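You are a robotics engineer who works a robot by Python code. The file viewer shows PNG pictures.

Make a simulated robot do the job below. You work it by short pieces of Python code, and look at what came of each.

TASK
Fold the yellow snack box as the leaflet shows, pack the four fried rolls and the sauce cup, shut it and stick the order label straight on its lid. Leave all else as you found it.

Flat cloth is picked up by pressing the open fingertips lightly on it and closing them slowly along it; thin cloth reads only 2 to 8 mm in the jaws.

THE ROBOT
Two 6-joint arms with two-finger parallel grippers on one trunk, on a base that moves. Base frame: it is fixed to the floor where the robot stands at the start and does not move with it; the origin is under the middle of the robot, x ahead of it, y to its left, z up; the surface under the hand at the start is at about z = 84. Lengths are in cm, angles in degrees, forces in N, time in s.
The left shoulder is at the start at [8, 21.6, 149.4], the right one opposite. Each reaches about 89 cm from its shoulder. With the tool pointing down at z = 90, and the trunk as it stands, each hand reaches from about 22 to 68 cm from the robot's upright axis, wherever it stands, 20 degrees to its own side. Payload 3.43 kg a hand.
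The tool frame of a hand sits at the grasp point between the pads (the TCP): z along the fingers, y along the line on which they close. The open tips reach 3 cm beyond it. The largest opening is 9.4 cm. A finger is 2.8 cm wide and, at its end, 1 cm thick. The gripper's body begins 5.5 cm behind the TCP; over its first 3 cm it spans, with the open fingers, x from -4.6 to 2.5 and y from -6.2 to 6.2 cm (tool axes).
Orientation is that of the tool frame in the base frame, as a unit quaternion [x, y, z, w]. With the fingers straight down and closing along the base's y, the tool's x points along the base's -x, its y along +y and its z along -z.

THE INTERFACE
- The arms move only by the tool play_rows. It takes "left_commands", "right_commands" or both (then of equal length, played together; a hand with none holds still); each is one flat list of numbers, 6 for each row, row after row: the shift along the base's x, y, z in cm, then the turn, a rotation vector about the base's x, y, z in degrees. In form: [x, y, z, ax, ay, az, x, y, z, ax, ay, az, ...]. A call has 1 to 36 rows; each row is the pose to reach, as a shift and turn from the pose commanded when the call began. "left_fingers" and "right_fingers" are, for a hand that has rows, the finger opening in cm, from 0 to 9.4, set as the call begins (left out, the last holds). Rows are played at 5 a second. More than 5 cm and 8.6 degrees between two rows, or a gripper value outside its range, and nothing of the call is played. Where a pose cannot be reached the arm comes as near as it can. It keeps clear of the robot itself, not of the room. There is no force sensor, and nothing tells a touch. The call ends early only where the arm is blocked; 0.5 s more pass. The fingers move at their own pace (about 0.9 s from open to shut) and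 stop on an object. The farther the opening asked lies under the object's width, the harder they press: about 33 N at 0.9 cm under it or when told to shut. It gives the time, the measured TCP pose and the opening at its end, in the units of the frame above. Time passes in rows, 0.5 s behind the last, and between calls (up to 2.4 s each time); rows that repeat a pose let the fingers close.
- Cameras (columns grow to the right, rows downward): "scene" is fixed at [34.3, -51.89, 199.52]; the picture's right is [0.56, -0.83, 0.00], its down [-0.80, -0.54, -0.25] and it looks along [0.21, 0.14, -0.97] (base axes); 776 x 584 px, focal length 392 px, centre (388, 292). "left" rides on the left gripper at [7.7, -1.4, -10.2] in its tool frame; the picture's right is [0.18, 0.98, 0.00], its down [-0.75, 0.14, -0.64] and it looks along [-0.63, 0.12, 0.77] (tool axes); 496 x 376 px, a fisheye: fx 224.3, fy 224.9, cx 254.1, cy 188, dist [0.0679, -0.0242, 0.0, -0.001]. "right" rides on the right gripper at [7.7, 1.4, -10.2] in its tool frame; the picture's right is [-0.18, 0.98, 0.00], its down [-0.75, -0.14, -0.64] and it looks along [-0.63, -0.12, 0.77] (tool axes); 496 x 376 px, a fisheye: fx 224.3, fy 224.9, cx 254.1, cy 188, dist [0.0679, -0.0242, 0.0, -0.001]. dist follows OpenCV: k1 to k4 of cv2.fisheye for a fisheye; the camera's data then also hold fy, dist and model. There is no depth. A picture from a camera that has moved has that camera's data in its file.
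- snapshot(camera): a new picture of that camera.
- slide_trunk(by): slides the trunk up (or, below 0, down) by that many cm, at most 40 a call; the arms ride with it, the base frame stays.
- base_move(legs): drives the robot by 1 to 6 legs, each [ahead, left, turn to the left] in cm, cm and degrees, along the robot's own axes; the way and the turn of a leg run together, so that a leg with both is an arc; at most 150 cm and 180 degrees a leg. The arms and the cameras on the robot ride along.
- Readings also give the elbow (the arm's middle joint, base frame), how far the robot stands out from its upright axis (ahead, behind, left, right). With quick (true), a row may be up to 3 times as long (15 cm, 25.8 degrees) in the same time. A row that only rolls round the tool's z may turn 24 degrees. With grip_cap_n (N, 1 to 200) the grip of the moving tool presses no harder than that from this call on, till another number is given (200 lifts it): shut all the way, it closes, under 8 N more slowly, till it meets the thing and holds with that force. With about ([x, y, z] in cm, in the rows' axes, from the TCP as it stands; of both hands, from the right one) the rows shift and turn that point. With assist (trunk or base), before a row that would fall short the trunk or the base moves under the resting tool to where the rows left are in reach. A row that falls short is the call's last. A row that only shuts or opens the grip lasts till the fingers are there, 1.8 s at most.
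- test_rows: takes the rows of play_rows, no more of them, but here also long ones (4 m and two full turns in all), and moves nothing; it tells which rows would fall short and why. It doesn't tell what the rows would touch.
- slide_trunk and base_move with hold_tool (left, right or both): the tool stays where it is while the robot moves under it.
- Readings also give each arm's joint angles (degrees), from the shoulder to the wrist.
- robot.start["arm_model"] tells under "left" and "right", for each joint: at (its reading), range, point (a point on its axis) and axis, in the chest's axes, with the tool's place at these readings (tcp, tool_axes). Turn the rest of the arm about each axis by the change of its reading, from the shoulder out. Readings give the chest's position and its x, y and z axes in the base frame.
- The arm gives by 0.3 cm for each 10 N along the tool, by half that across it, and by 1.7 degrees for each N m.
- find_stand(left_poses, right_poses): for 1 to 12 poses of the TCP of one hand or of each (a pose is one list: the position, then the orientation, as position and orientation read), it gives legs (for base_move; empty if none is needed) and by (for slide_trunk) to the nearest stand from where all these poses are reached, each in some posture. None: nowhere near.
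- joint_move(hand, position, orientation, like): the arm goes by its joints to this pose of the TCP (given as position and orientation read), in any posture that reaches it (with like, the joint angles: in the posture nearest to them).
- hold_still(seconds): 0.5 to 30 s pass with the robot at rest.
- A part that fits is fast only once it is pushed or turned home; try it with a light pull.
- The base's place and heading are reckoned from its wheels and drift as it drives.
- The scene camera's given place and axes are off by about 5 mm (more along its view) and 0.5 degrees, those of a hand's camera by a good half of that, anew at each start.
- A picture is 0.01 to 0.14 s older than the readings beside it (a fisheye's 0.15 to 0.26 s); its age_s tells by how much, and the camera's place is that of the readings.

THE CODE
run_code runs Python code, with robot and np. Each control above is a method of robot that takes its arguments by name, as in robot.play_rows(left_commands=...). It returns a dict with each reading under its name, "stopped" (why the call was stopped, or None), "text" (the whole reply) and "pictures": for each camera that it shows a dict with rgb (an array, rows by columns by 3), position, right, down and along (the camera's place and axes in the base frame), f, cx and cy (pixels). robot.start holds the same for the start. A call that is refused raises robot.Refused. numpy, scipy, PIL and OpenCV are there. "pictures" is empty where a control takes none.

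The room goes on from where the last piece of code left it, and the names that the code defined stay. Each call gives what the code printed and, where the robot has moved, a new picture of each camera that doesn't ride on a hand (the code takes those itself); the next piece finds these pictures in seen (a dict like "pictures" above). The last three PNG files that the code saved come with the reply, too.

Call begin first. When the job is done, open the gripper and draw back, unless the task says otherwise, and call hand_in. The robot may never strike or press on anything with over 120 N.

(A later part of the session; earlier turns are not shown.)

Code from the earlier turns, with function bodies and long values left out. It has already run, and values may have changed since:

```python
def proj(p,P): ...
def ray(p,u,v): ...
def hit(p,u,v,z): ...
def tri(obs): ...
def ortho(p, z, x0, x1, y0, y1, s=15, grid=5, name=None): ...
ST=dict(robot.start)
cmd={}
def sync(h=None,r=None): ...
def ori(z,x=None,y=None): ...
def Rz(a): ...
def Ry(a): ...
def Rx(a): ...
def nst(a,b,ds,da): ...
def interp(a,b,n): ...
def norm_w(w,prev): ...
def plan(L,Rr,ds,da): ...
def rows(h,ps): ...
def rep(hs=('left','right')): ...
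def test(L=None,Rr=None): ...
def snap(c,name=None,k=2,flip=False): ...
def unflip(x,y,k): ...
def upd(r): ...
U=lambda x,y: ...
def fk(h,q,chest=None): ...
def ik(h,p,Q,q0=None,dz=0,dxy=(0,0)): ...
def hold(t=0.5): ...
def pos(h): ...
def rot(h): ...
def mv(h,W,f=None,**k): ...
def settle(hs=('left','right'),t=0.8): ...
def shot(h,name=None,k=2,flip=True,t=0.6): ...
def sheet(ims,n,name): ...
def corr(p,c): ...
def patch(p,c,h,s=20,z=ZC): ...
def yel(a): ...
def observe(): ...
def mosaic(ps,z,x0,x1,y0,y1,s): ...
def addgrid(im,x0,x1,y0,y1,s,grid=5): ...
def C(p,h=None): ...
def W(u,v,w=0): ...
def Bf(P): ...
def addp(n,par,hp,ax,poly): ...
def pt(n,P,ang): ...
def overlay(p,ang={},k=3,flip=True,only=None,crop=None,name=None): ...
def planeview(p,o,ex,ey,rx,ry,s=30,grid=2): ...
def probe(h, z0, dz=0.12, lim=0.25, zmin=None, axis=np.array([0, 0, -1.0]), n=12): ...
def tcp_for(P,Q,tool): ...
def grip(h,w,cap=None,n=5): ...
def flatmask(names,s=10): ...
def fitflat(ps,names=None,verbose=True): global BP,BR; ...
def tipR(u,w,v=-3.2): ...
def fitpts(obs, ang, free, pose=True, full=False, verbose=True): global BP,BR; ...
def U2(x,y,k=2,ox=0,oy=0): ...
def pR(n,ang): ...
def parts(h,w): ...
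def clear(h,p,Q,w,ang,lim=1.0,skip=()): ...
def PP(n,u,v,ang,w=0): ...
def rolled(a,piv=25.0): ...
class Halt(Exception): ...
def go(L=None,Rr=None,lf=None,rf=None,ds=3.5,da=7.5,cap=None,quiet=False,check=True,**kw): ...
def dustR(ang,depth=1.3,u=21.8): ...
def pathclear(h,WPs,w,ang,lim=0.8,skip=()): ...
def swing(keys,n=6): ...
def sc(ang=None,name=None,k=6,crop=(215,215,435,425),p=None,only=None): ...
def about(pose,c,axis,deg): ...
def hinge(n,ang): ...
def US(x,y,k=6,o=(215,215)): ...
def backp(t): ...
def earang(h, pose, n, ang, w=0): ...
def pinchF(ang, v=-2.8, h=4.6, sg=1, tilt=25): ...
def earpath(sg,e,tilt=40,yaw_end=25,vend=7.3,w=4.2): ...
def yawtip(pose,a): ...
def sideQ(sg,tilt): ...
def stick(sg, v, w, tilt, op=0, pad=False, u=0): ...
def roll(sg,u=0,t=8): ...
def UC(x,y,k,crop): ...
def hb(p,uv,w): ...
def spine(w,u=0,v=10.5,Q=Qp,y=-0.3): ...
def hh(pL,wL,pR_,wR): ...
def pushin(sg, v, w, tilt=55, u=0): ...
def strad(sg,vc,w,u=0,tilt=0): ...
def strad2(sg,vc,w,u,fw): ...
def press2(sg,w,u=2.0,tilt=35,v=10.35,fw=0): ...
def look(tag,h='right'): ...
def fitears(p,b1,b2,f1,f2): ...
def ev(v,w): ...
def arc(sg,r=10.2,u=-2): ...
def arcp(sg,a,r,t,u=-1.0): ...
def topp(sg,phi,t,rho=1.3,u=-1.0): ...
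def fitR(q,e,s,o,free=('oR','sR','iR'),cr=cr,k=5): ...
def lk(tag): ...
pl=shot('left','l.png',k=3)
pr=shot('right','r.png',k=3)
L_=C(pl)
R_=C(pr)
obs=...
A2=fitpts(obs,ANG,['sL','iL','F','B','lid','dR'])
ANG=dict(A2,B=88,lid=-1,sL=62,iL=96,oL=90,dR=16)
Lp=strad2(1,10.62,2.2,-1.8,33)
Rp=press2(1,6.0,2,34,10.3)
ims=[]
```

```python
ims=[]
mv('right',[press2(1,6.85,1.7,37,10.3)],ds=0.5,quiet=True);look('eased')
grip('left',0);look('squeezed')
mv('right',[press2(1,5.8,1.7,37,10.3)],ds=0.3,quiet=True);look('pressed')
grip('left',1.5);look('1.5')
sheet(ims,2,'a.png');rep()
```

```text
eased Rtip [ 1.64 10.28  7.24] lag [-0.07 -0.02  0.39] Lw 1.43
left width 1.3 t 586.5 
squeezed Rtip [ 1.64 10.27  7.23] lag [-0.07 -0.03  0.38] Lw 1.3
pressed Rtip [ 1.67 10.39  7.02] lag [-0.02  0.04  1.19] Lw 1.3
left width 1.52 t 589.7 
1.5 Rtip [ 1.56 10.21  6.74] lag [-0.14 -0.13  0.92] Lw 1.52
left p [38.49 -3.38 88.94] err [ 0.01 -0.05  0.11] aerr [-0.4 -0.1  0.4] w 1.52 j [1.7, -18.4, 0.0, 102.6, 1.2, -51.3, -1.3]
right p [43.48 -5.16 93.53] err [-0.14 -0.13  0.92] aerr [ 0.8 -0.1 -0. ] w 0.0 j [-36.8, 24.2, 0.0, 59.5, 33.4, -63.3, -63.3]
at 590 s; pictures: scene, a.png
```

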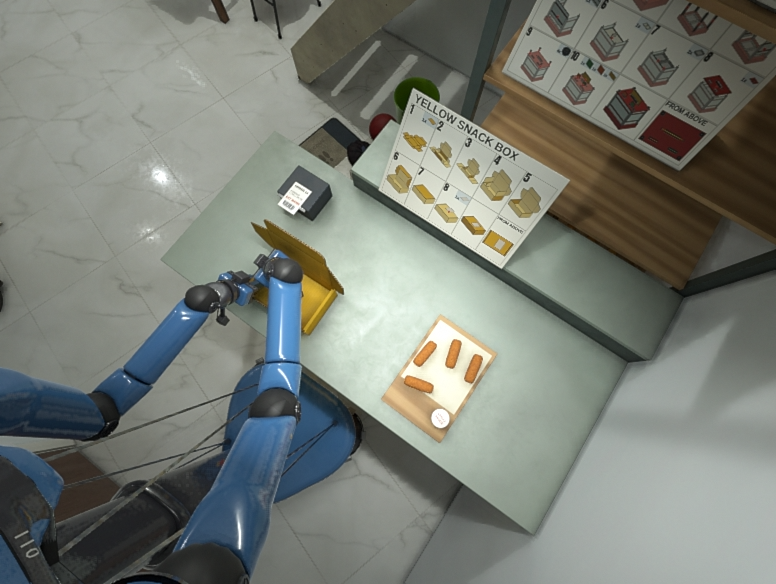

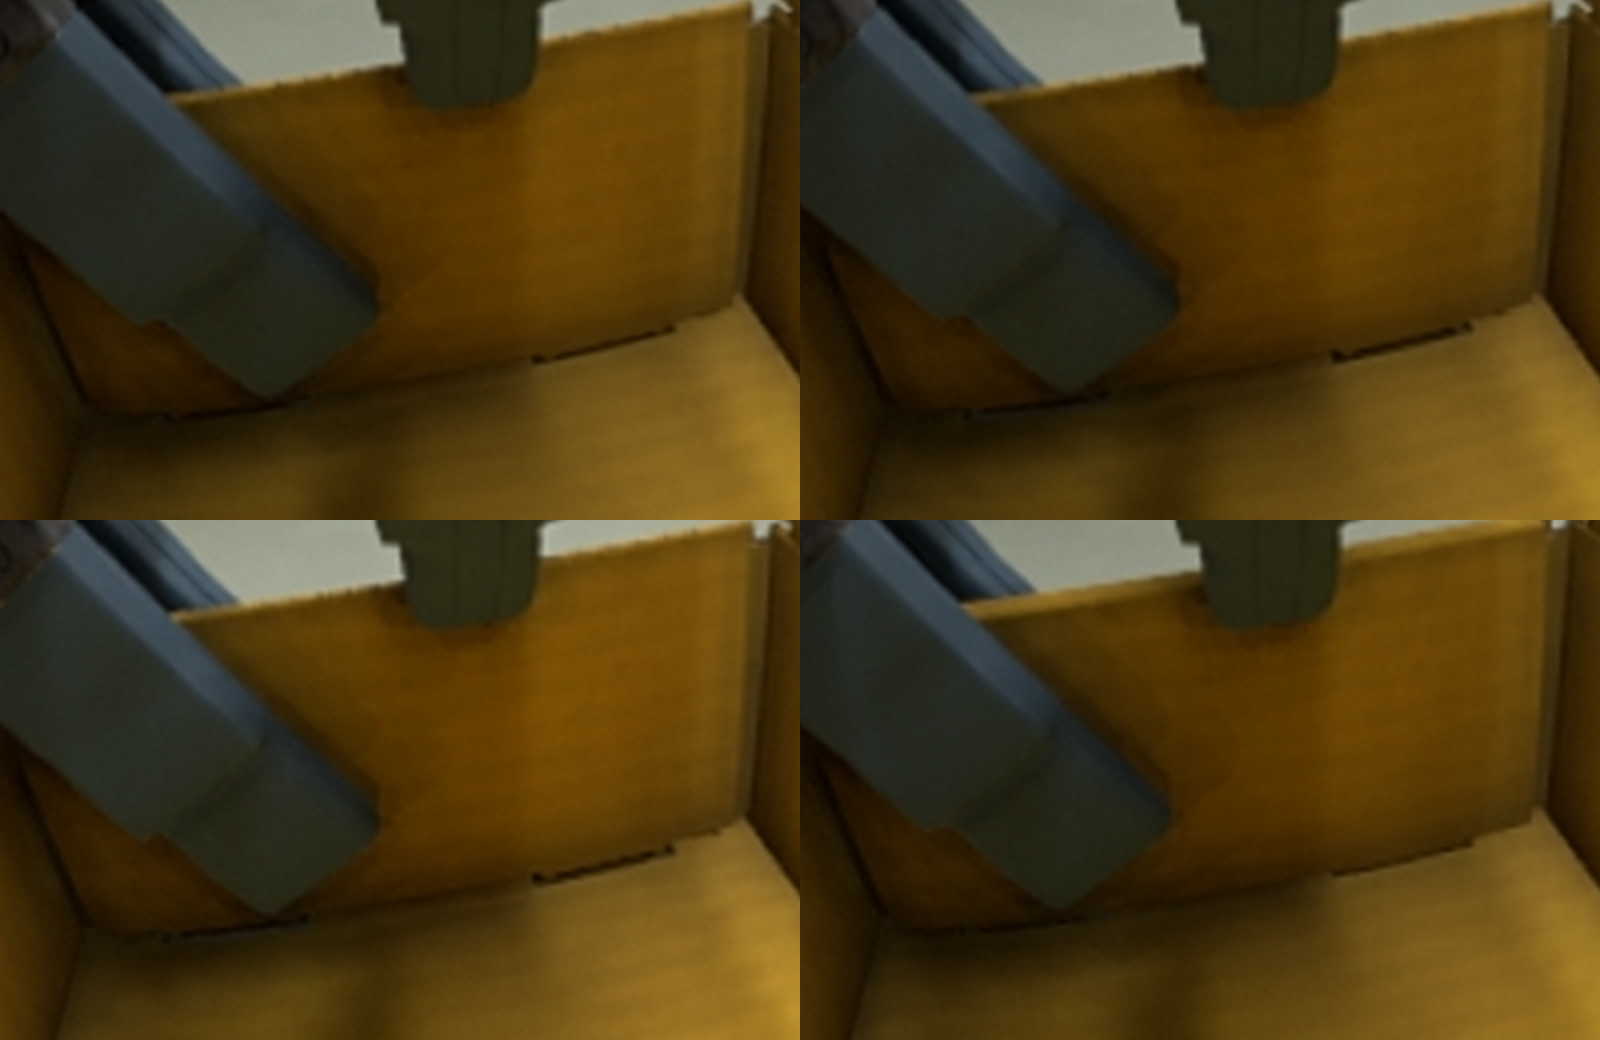

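```python
ims=[]
mv('right',[press2(1,5.5,1.7,37,10.3)],ds=0.3,quiet=True);hold(5);look('held')
mv('left',[strad2(1,10.4,2.2,-1.8,33)]*4,f=3.2,quiet=True);look('open')
mv('right',[press2(1,8.3,1.7,37,10.3)],ds=0.4,quiet=True);look('lifted')
mv('right',[press2(1,7.5,1.7,37,10.3)],ds=0.4,quiet=True)
probe('right',0,0.1,0.1,n=8);look('touch')
mv('right',[press2(1,8.5,1.7,37,10.3),press2(1,11,1.0,35,5),press2(1,13,-1.0,25,-6)],quiet=True)
mv('left',[strad2(1,10.4,9.5,-2.5,20),strad2(1,6,11,-1.0,0)],quiet=True)
sheet(ims,2,'a.png');pl=shot('left','l.png',k=3)
```

```text
held Rtip [ 1.65 10.11  6.66] lag [-0.05 -0.23  1.14] Lw 1.52
open Rtip [ 1.54 10.35  6.78] lag [-0.17  0.    1.25] Lw 3.17
lifted Rtip [ 1.71 10.35  8.46] lag [-0.    0.06  0.16] Lw 3.17
  cmd [43.62 -5.03 94.21] at [43.54 -5.28 94.33] lag 0.07
  cmd [43.62 -5.03 94.11] at [43.51 -5.02 94.25] lag 0.09
  cmd [43.62 -5.03 94.01] at [43.56 -4.97 94.14] lag 0.08
  cmd [43.62 -5.03 93.91] at [43.61 -5.11 93.93] lag -0.03
  cmd [43.62 -5.03 93.81] at [43.61 -5.11 93.89] lag 0.03
  cmd [43.62 -5.03 93.71] at [43.56 -5.09 93.7 ] lag -0.06
  cmd [43.62 -5.03 93.61] at [43.53 -5.07 93.69] lag 0.03
  cmd [43.62 -5.03 93.51] at [43.62 -5.05 93.55] lag -0.01
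touch Rtip [ 1.71 10.27  6.74] lag [-0.   -0.02  0.04] Lw 3.17
at 611 s; pictures: scene, a.png, l.png
```

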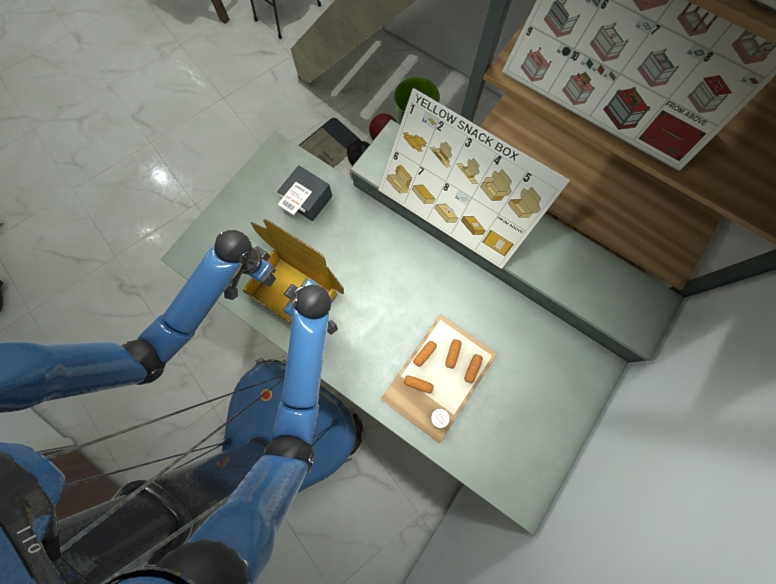

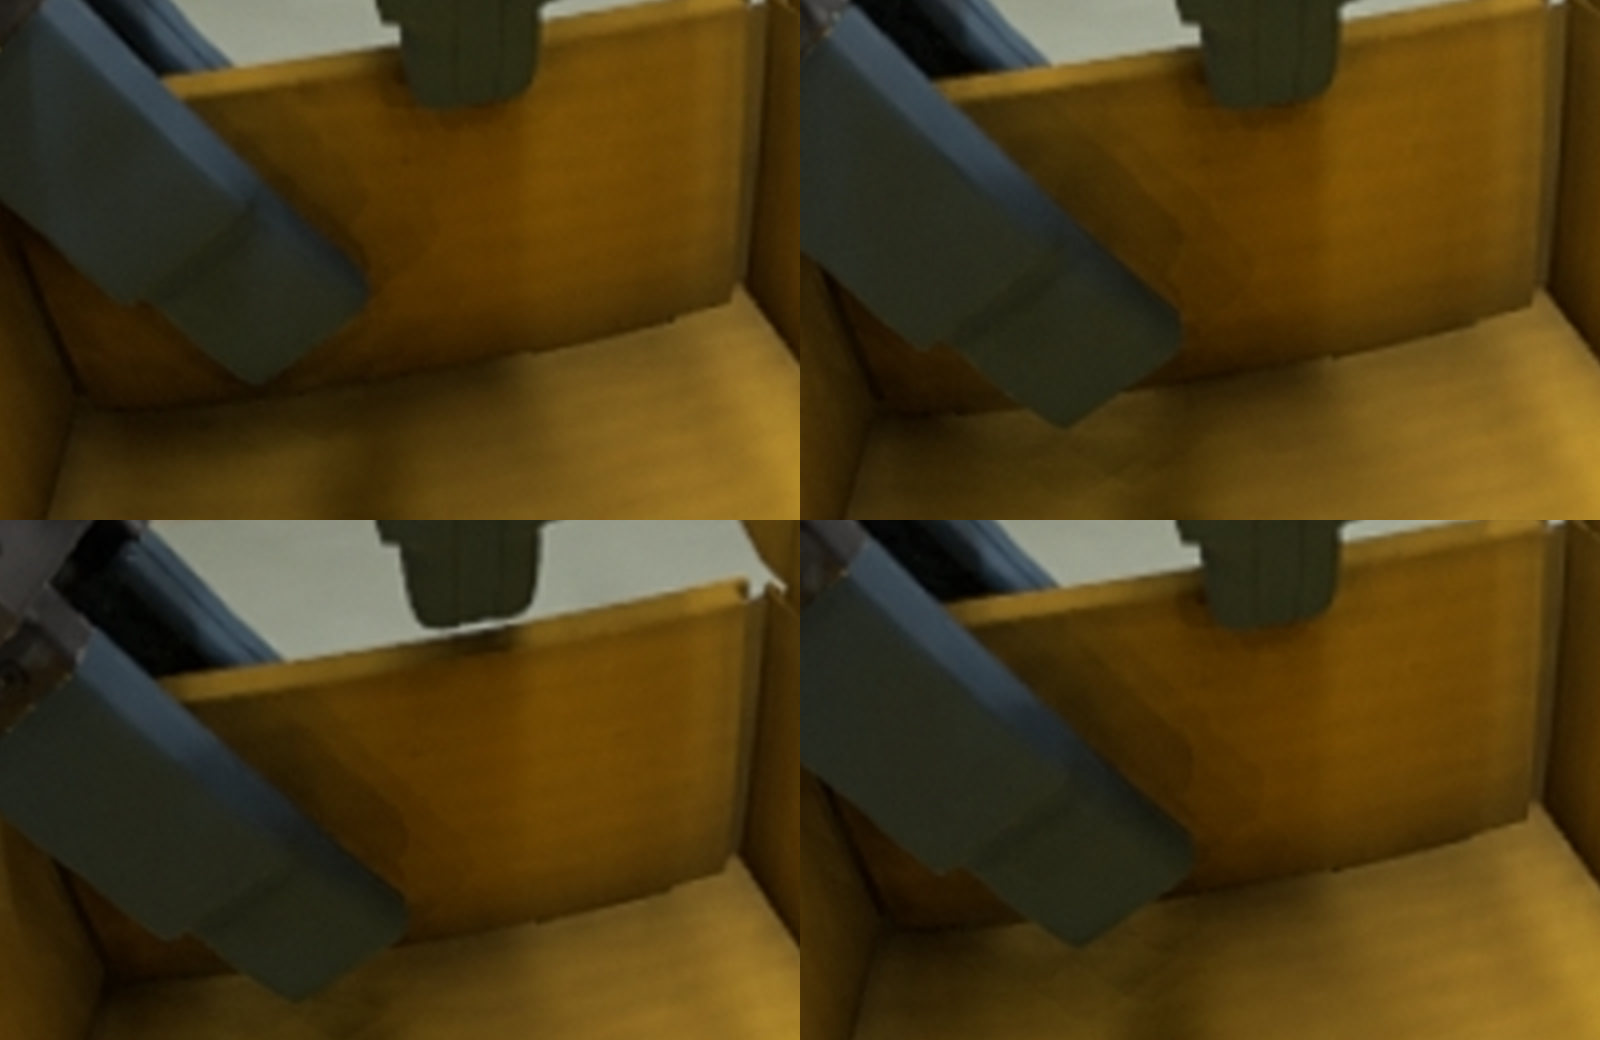

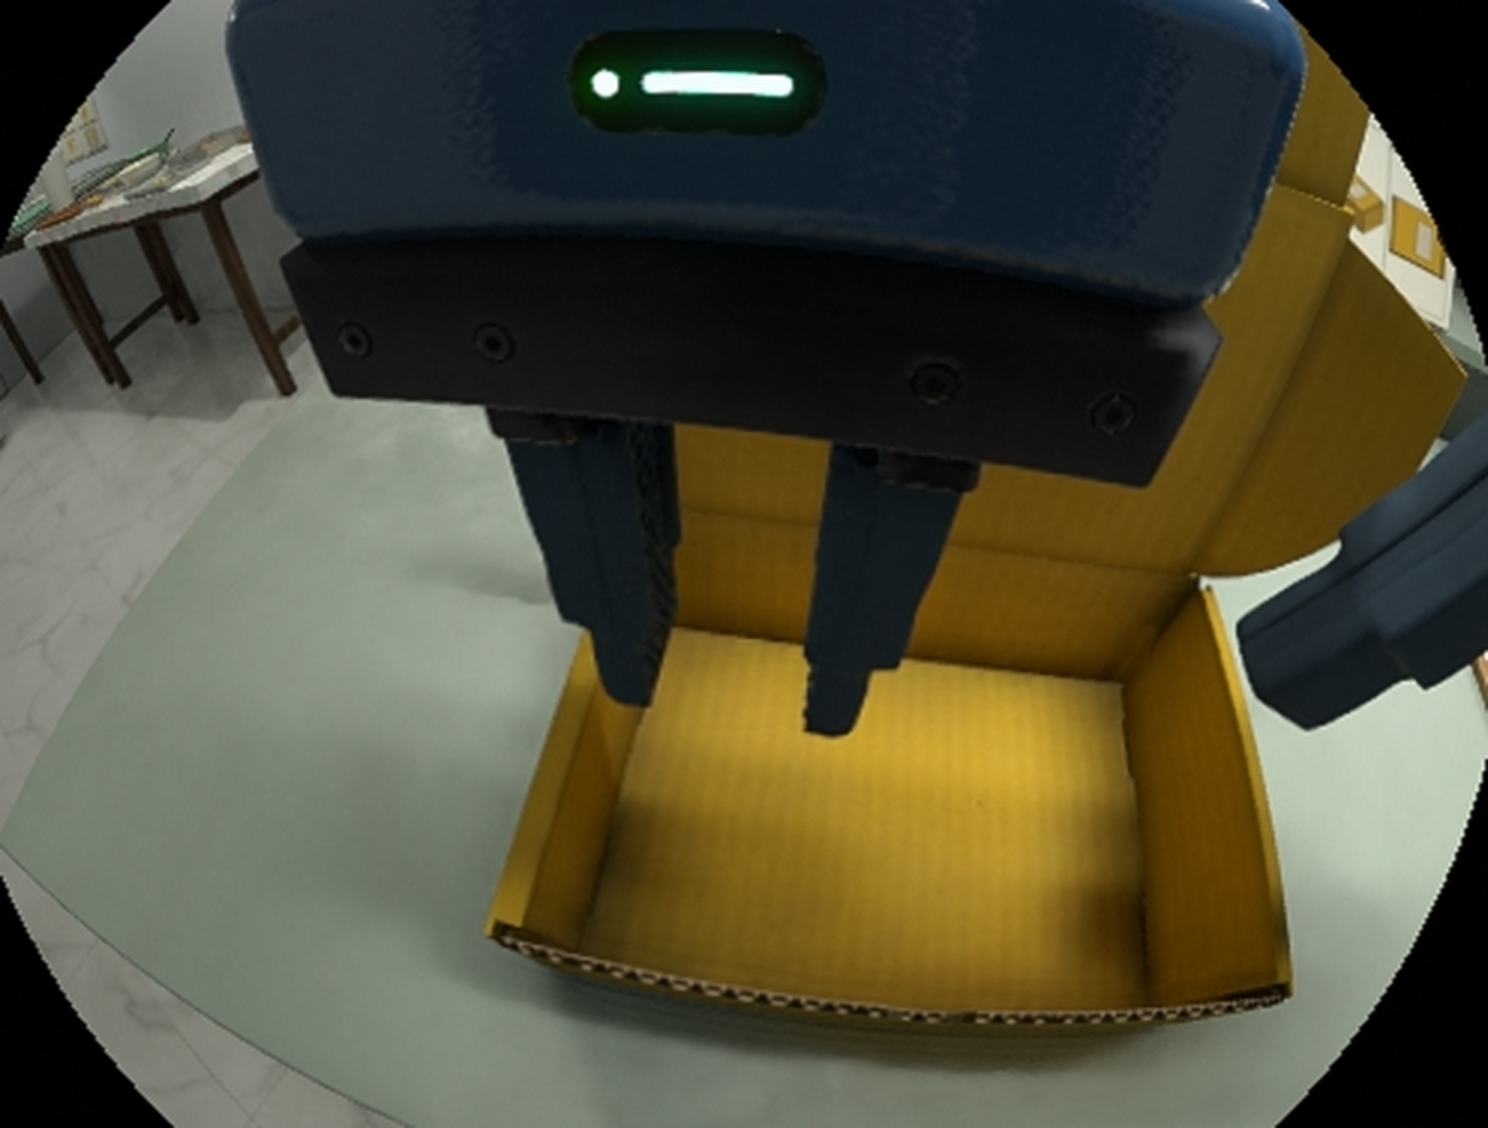

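```python
ANG.update(sL=105,iL=75)
Rp=strad2(-1,10.62,2.2,-1.8,33);Lp=press2(-1,5.8,1.7,37,10.3)
print(hh(Lp,0,Rp,1.4),clear('left',*press2(-1,7,1.7,37,10.3),0,ANG,1.0))
mv('right',[strad(-1,10.5,9.5,-0.5)],f=3.4,quiet=True)
mv('right',[strad(-1,10.5,2.4,-0.5),strad2(-1,10.5,2.2,-1.8,33)],ds=2,quiet=True)
for vc,w in ((10.62,1.5),(10.62,0)):
    mv('right',[strad2(-1,vc,2.2,-1.8,33)]*4,f=w,quiet=True)
mv('left',[press2(-1,13,0,25,-4),press2(-1,12,1.0,36,3),press2(-1,10,1.7,37,8),press2(-1,8.3,1.7,37,10.3),press2(-1,7.6,1.7,37,10.3)],f=0,quiet=True)
ims=[]
def look2(tag):
    p=shot('left',t=0.5);ims.append(overlay(C(p),ANG,k=4,only=[],crop=(140,30,340,160)))
    print(tag,'Ltip',np.round(Bf(pos('left')+rot('left').apply([0.5,0,3])),2),'lag',np.round(pos('left')-cmd['left'][0],2),'Rw',ST['right_grip_width'])
look2('before')
probe('left',0,0.25,1.0,n=10);look2('pressed')
grip('right',1.5);look2('1.5')
sheet(ims,2,'a.png');rep()
```

```text
(np.float64(1.4), 'body/lump') ['body/lid 0.8', 'tip+/eBR 0.6', 'tip-/eBR 1.0', 'tip+/oR 0.4', 'tip-/oR 0.4', 'tip+/sR -0.1', 'tip-/sR -0.1', 'tip+/iR -0.1', 'tip-/iR -0.1']
before Ltip [  1.69 -10.28   7.73] lag [-0.    0.01  0.13] Rw 1.28
  cmd [ 43.72 -22.82  94.16] at [ 43.71 -22.81  94.26] lag -0.03
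  cmd [ 43.72 -22.82  93.91] at [ 43.83 -22.71  93.96] lag -0.08
  cmd [ 43.72 -22.82  93.66] at [ 43.8  -22.72  93.94] lag 0.15
  cmd [ 43.72 -22.82  93.41] at [ 43.79 -22.71  93.91] lag 0.37
  cmd [ 43.72 -22.82  93.16] at [ 43.85 -22.72  93.9 ] lag 0.61
  cmd [ 43.72 -22.82  92.91] at [ 43.85 -22.67  93.87] lag 0.83
  cmd [ 43.72 -22.82  92.66] at [ 43.85 -22.67  93.85] lag 1.06
pressed Ltip [  1.85 -10.27   7.01] lag [0.14 0.08 1.13] Rw 1.29
right width 1.53 t 628.8 
1.5 Ltip [  1.84 -10.12   6.84] lag [0.13 0.22 0.97] Rw 1.53
left p [ 43.85 -22.6   93.63] err [0.13 0.22 0.97] aerr [-0.8 -0.1  0.4] w 0.0 j [-8.7, 7.4, 0.0, 83.4, 37.5, -84.8, -82.1]
right p [ 38.48 -24.59  88.79] err [-0.12 -0.02 -0.04] aerr [-0.1 -0.1 -0.2] w 1.53 j [-44.1, -4.2, 0.0, 89.9, -25.2, -63.2, 51.1]
at 629 s; pictures: scene, a.png
```

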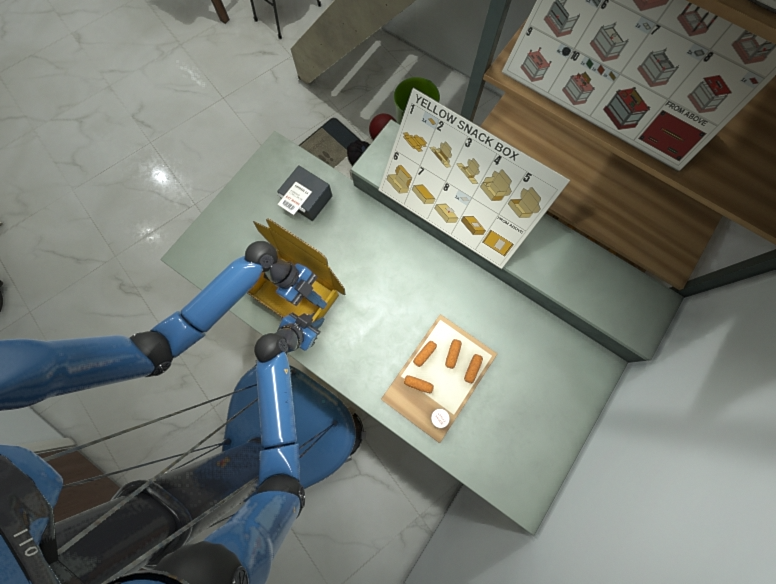

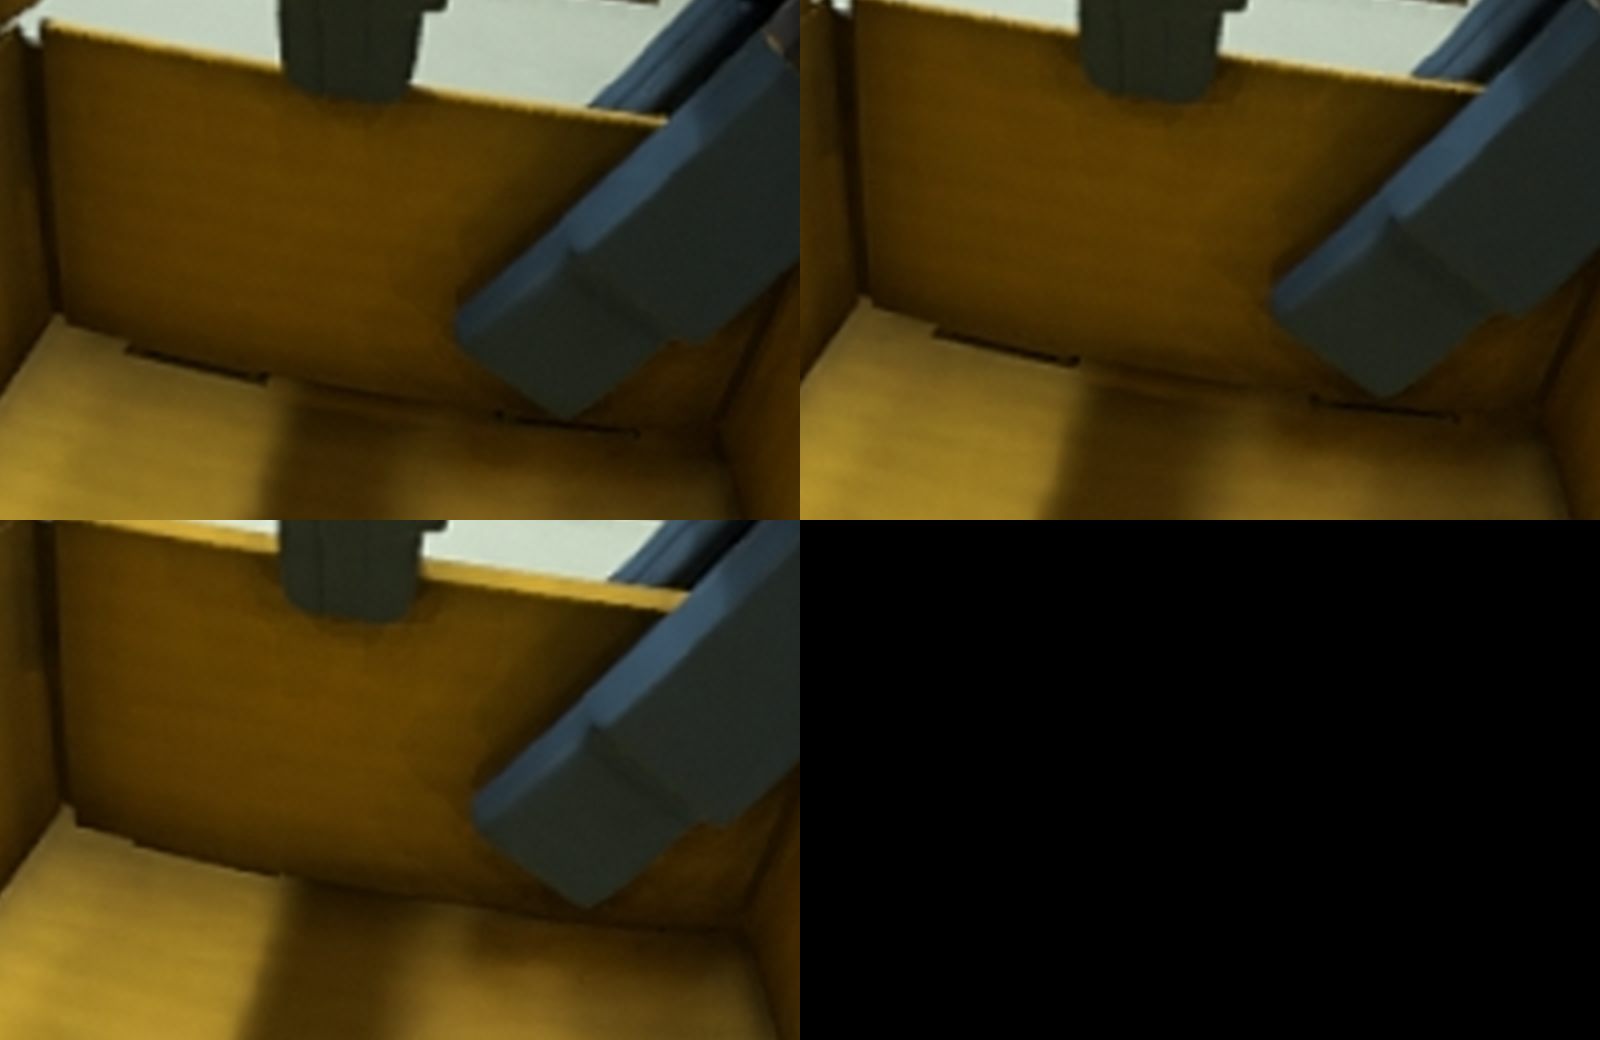

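```python
ims=[]
mv('left',[press2(-1,5.5,1.7,37,10.3)],ds=0.3,quiet=True);hold(2);look2('held')
mv('right',[strad2(-1,10.4,2.2,-1.8,33)]*4,f=3.2,quiet=True)
mv('left',[press2(-1,8.4,1.7,37,10.3)],ds=0.4,quiet=True);look2('lifted')
mv('left',[press2(-1,11,1.0,35,5),press2(-1,13,-1.0,25,-8)],quiet=True)
mv('right',[strad2(-1,10.4,9.5,-2.5,20),strad2(-1,8,11,-1.0,0)],quiet=True)
sheet(ims,2,'a.png');pl=shot('left','l.png',k=3);pr=shot('right','r.png',k=3)
```

```text
held Ltip [  1.94 -10.34   6.69] lag [0.24 0.02 1.16] Rw 1.53
lifted Ltip [  1.79 -10.43   8.44] lag [ 0.09 -0.13  0.04] Rw 3.21
at 641 s; pictures: scene, a.png, l.png, r.png
```

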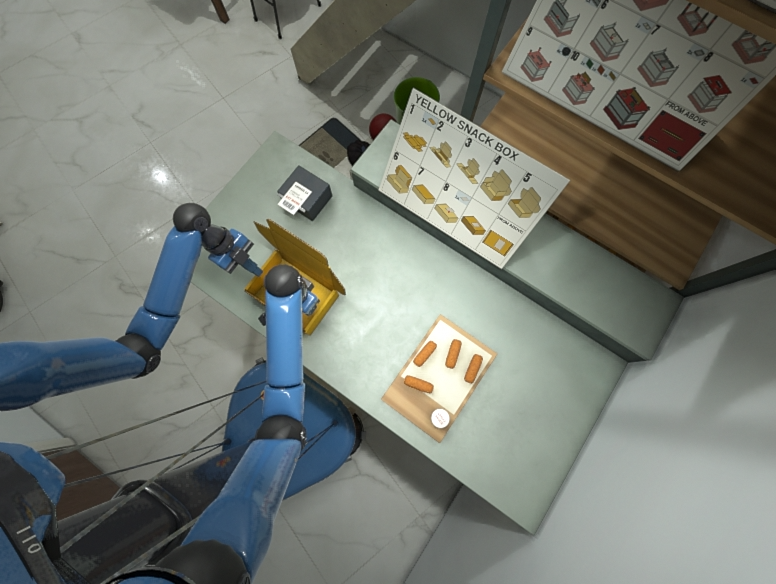

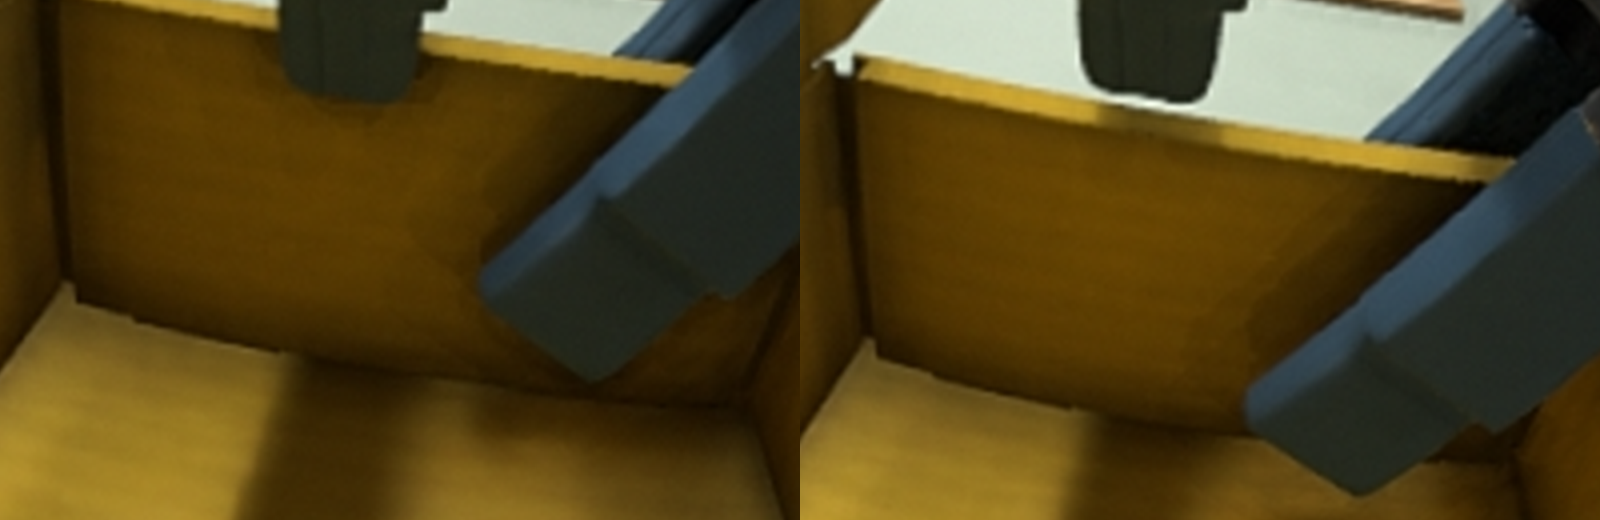

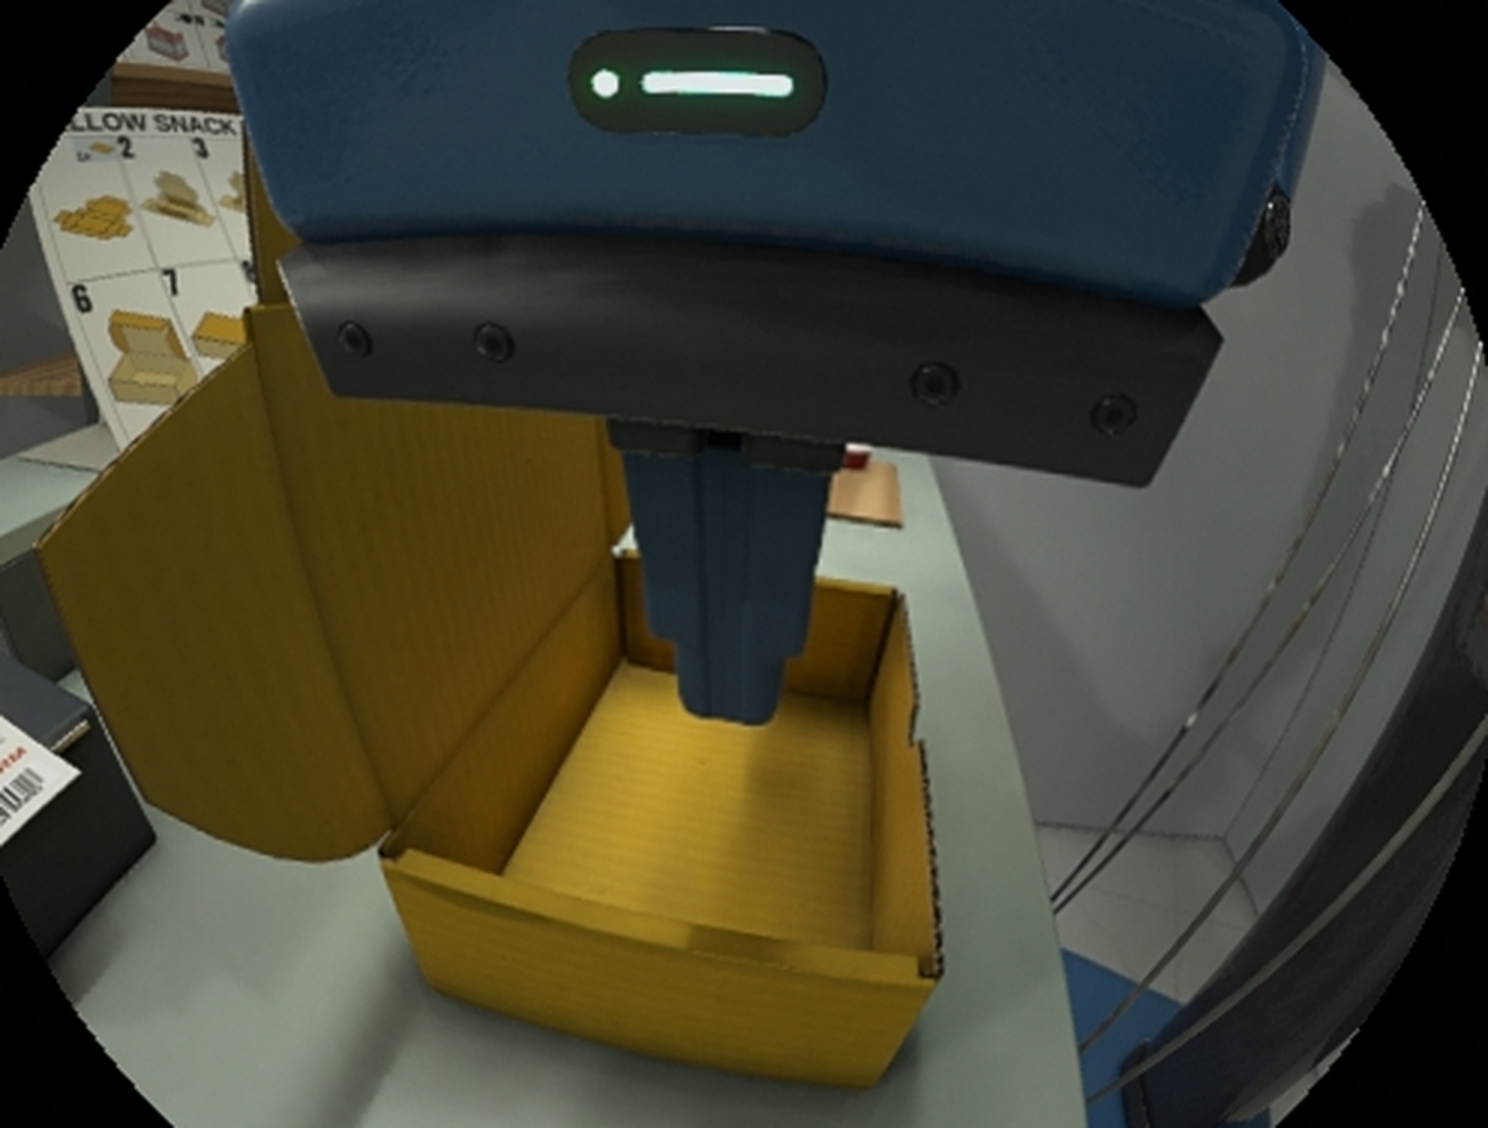

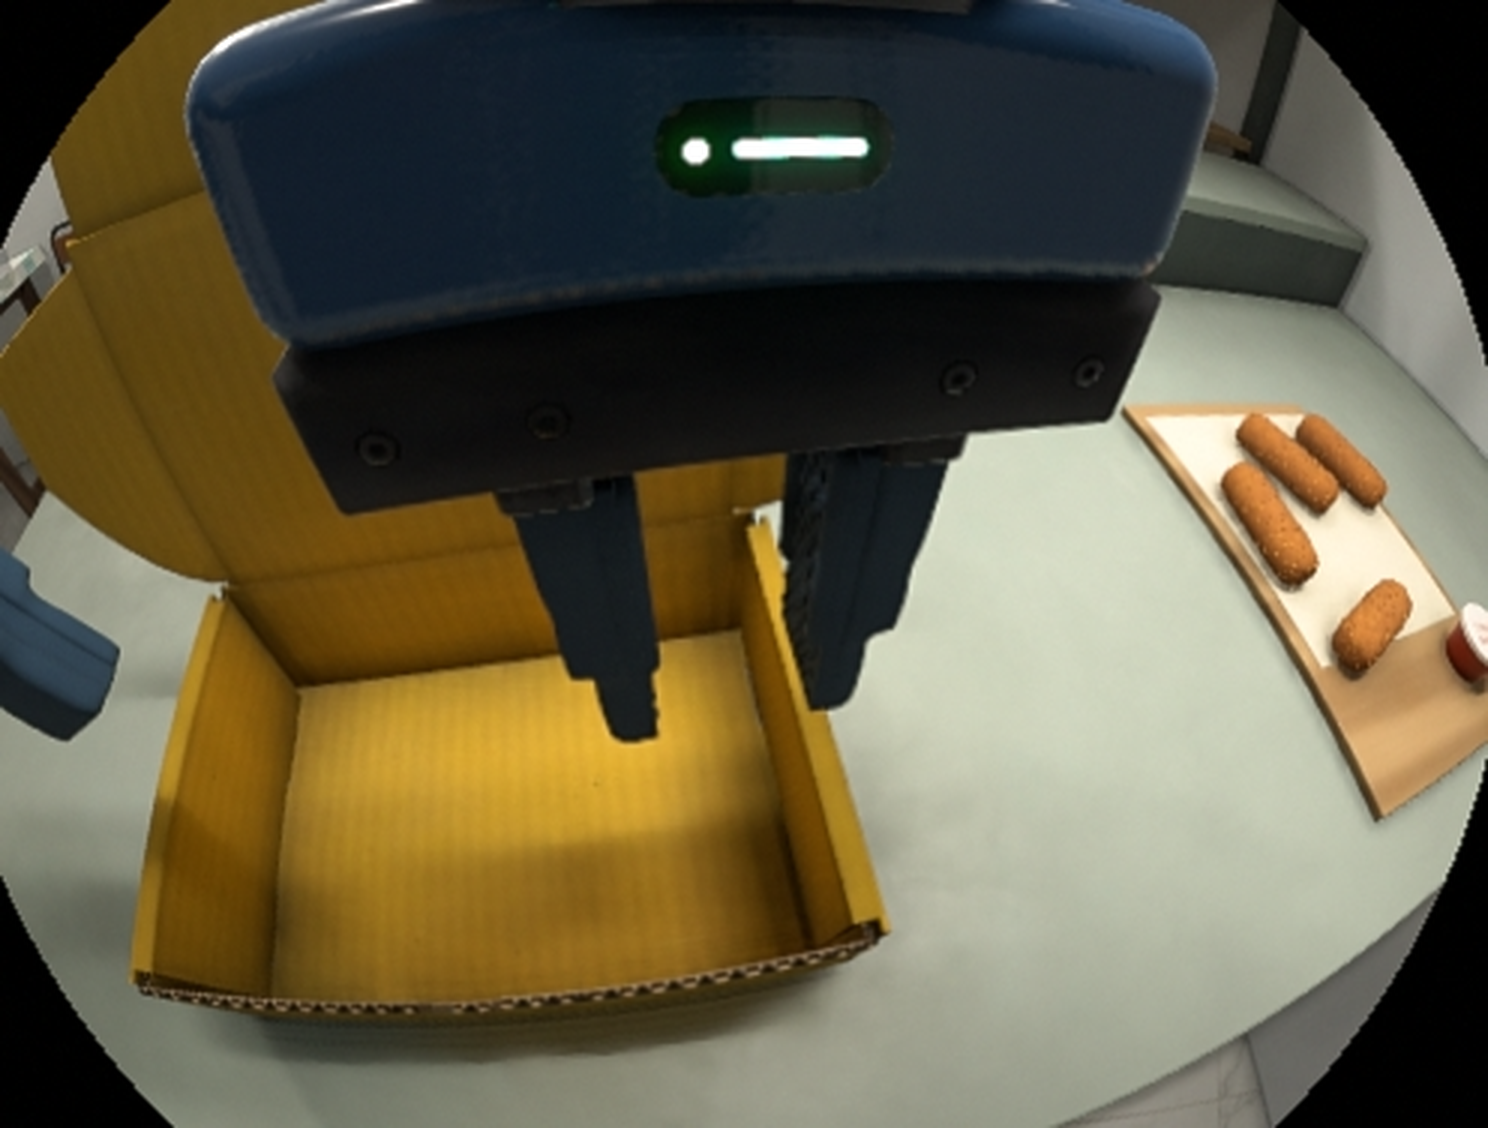

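```python
L_=C(pl);R_=C(pr);ANG.update(sR=105,iR=75,F=90,B=89)
obs=[(L_,'oL',(-7.25,17.85),U2(936,980,3)),(L_,'oL',(-7.25,10.95),U2(875,1086,3)),(L_,'oL',(7.25,17.85),U2(382,857,3)),(L_,'oL',(7.25,10.95),U2(436,988,3)),
(L_,'dL',(25.6,15.65),U2(38,546,3)),(L_,'dL',(20.2,15.65),U2(146,803,3)),(L_,'lid',(28,9.8),U2(247,310,3)),(L_,'F',(-13.95,-10.55),U2(902,594,3)),(L_,'B',(14.1,-10.55),U2(616,551,3)),(L_,'B',(14.1,10.55),U2(384,840,3)),
(R_,'oL',(-7.25,17.85),U2(133,981,3)),(R_,'oR',(-7.25,-17.85),U2(887,932,3)),(R_,'B',(14.1,10.55),U2(222,588,3)),(R_,'lid',(28,9.8),U2(68,243,3)),(R_,'B',(14.1,-10.55),U2(755,511,3)),(R_,'F',(-13.95,10.55),U2(143,990,3))]
ANG=fitpts(obs,ANG,['F','B','lid','dL'])
overlay(L_,ANG,k=3,name='b.png');overlay(R_,ANG,k=3,name='c.png');sc(ANG,'s.png',crop=(195,195,415,405))
```

```text
fit {'F': np.float64(87.5), 'B': np.float64(86.0), 'lid': np.float64(-3.0), 'dL': np.float64(0.4)} [ 42.18 -14.11  84.11] [ 0.09  0.   -0.  ] res [1.6 2.  2.  0.6 7.7 3.4 1.1 0.9 1.4 1.4 1.5 0.5 1.2 1.1 1.3 1.2]
at 641 s; pictures: b.png, c.png, s.png
```

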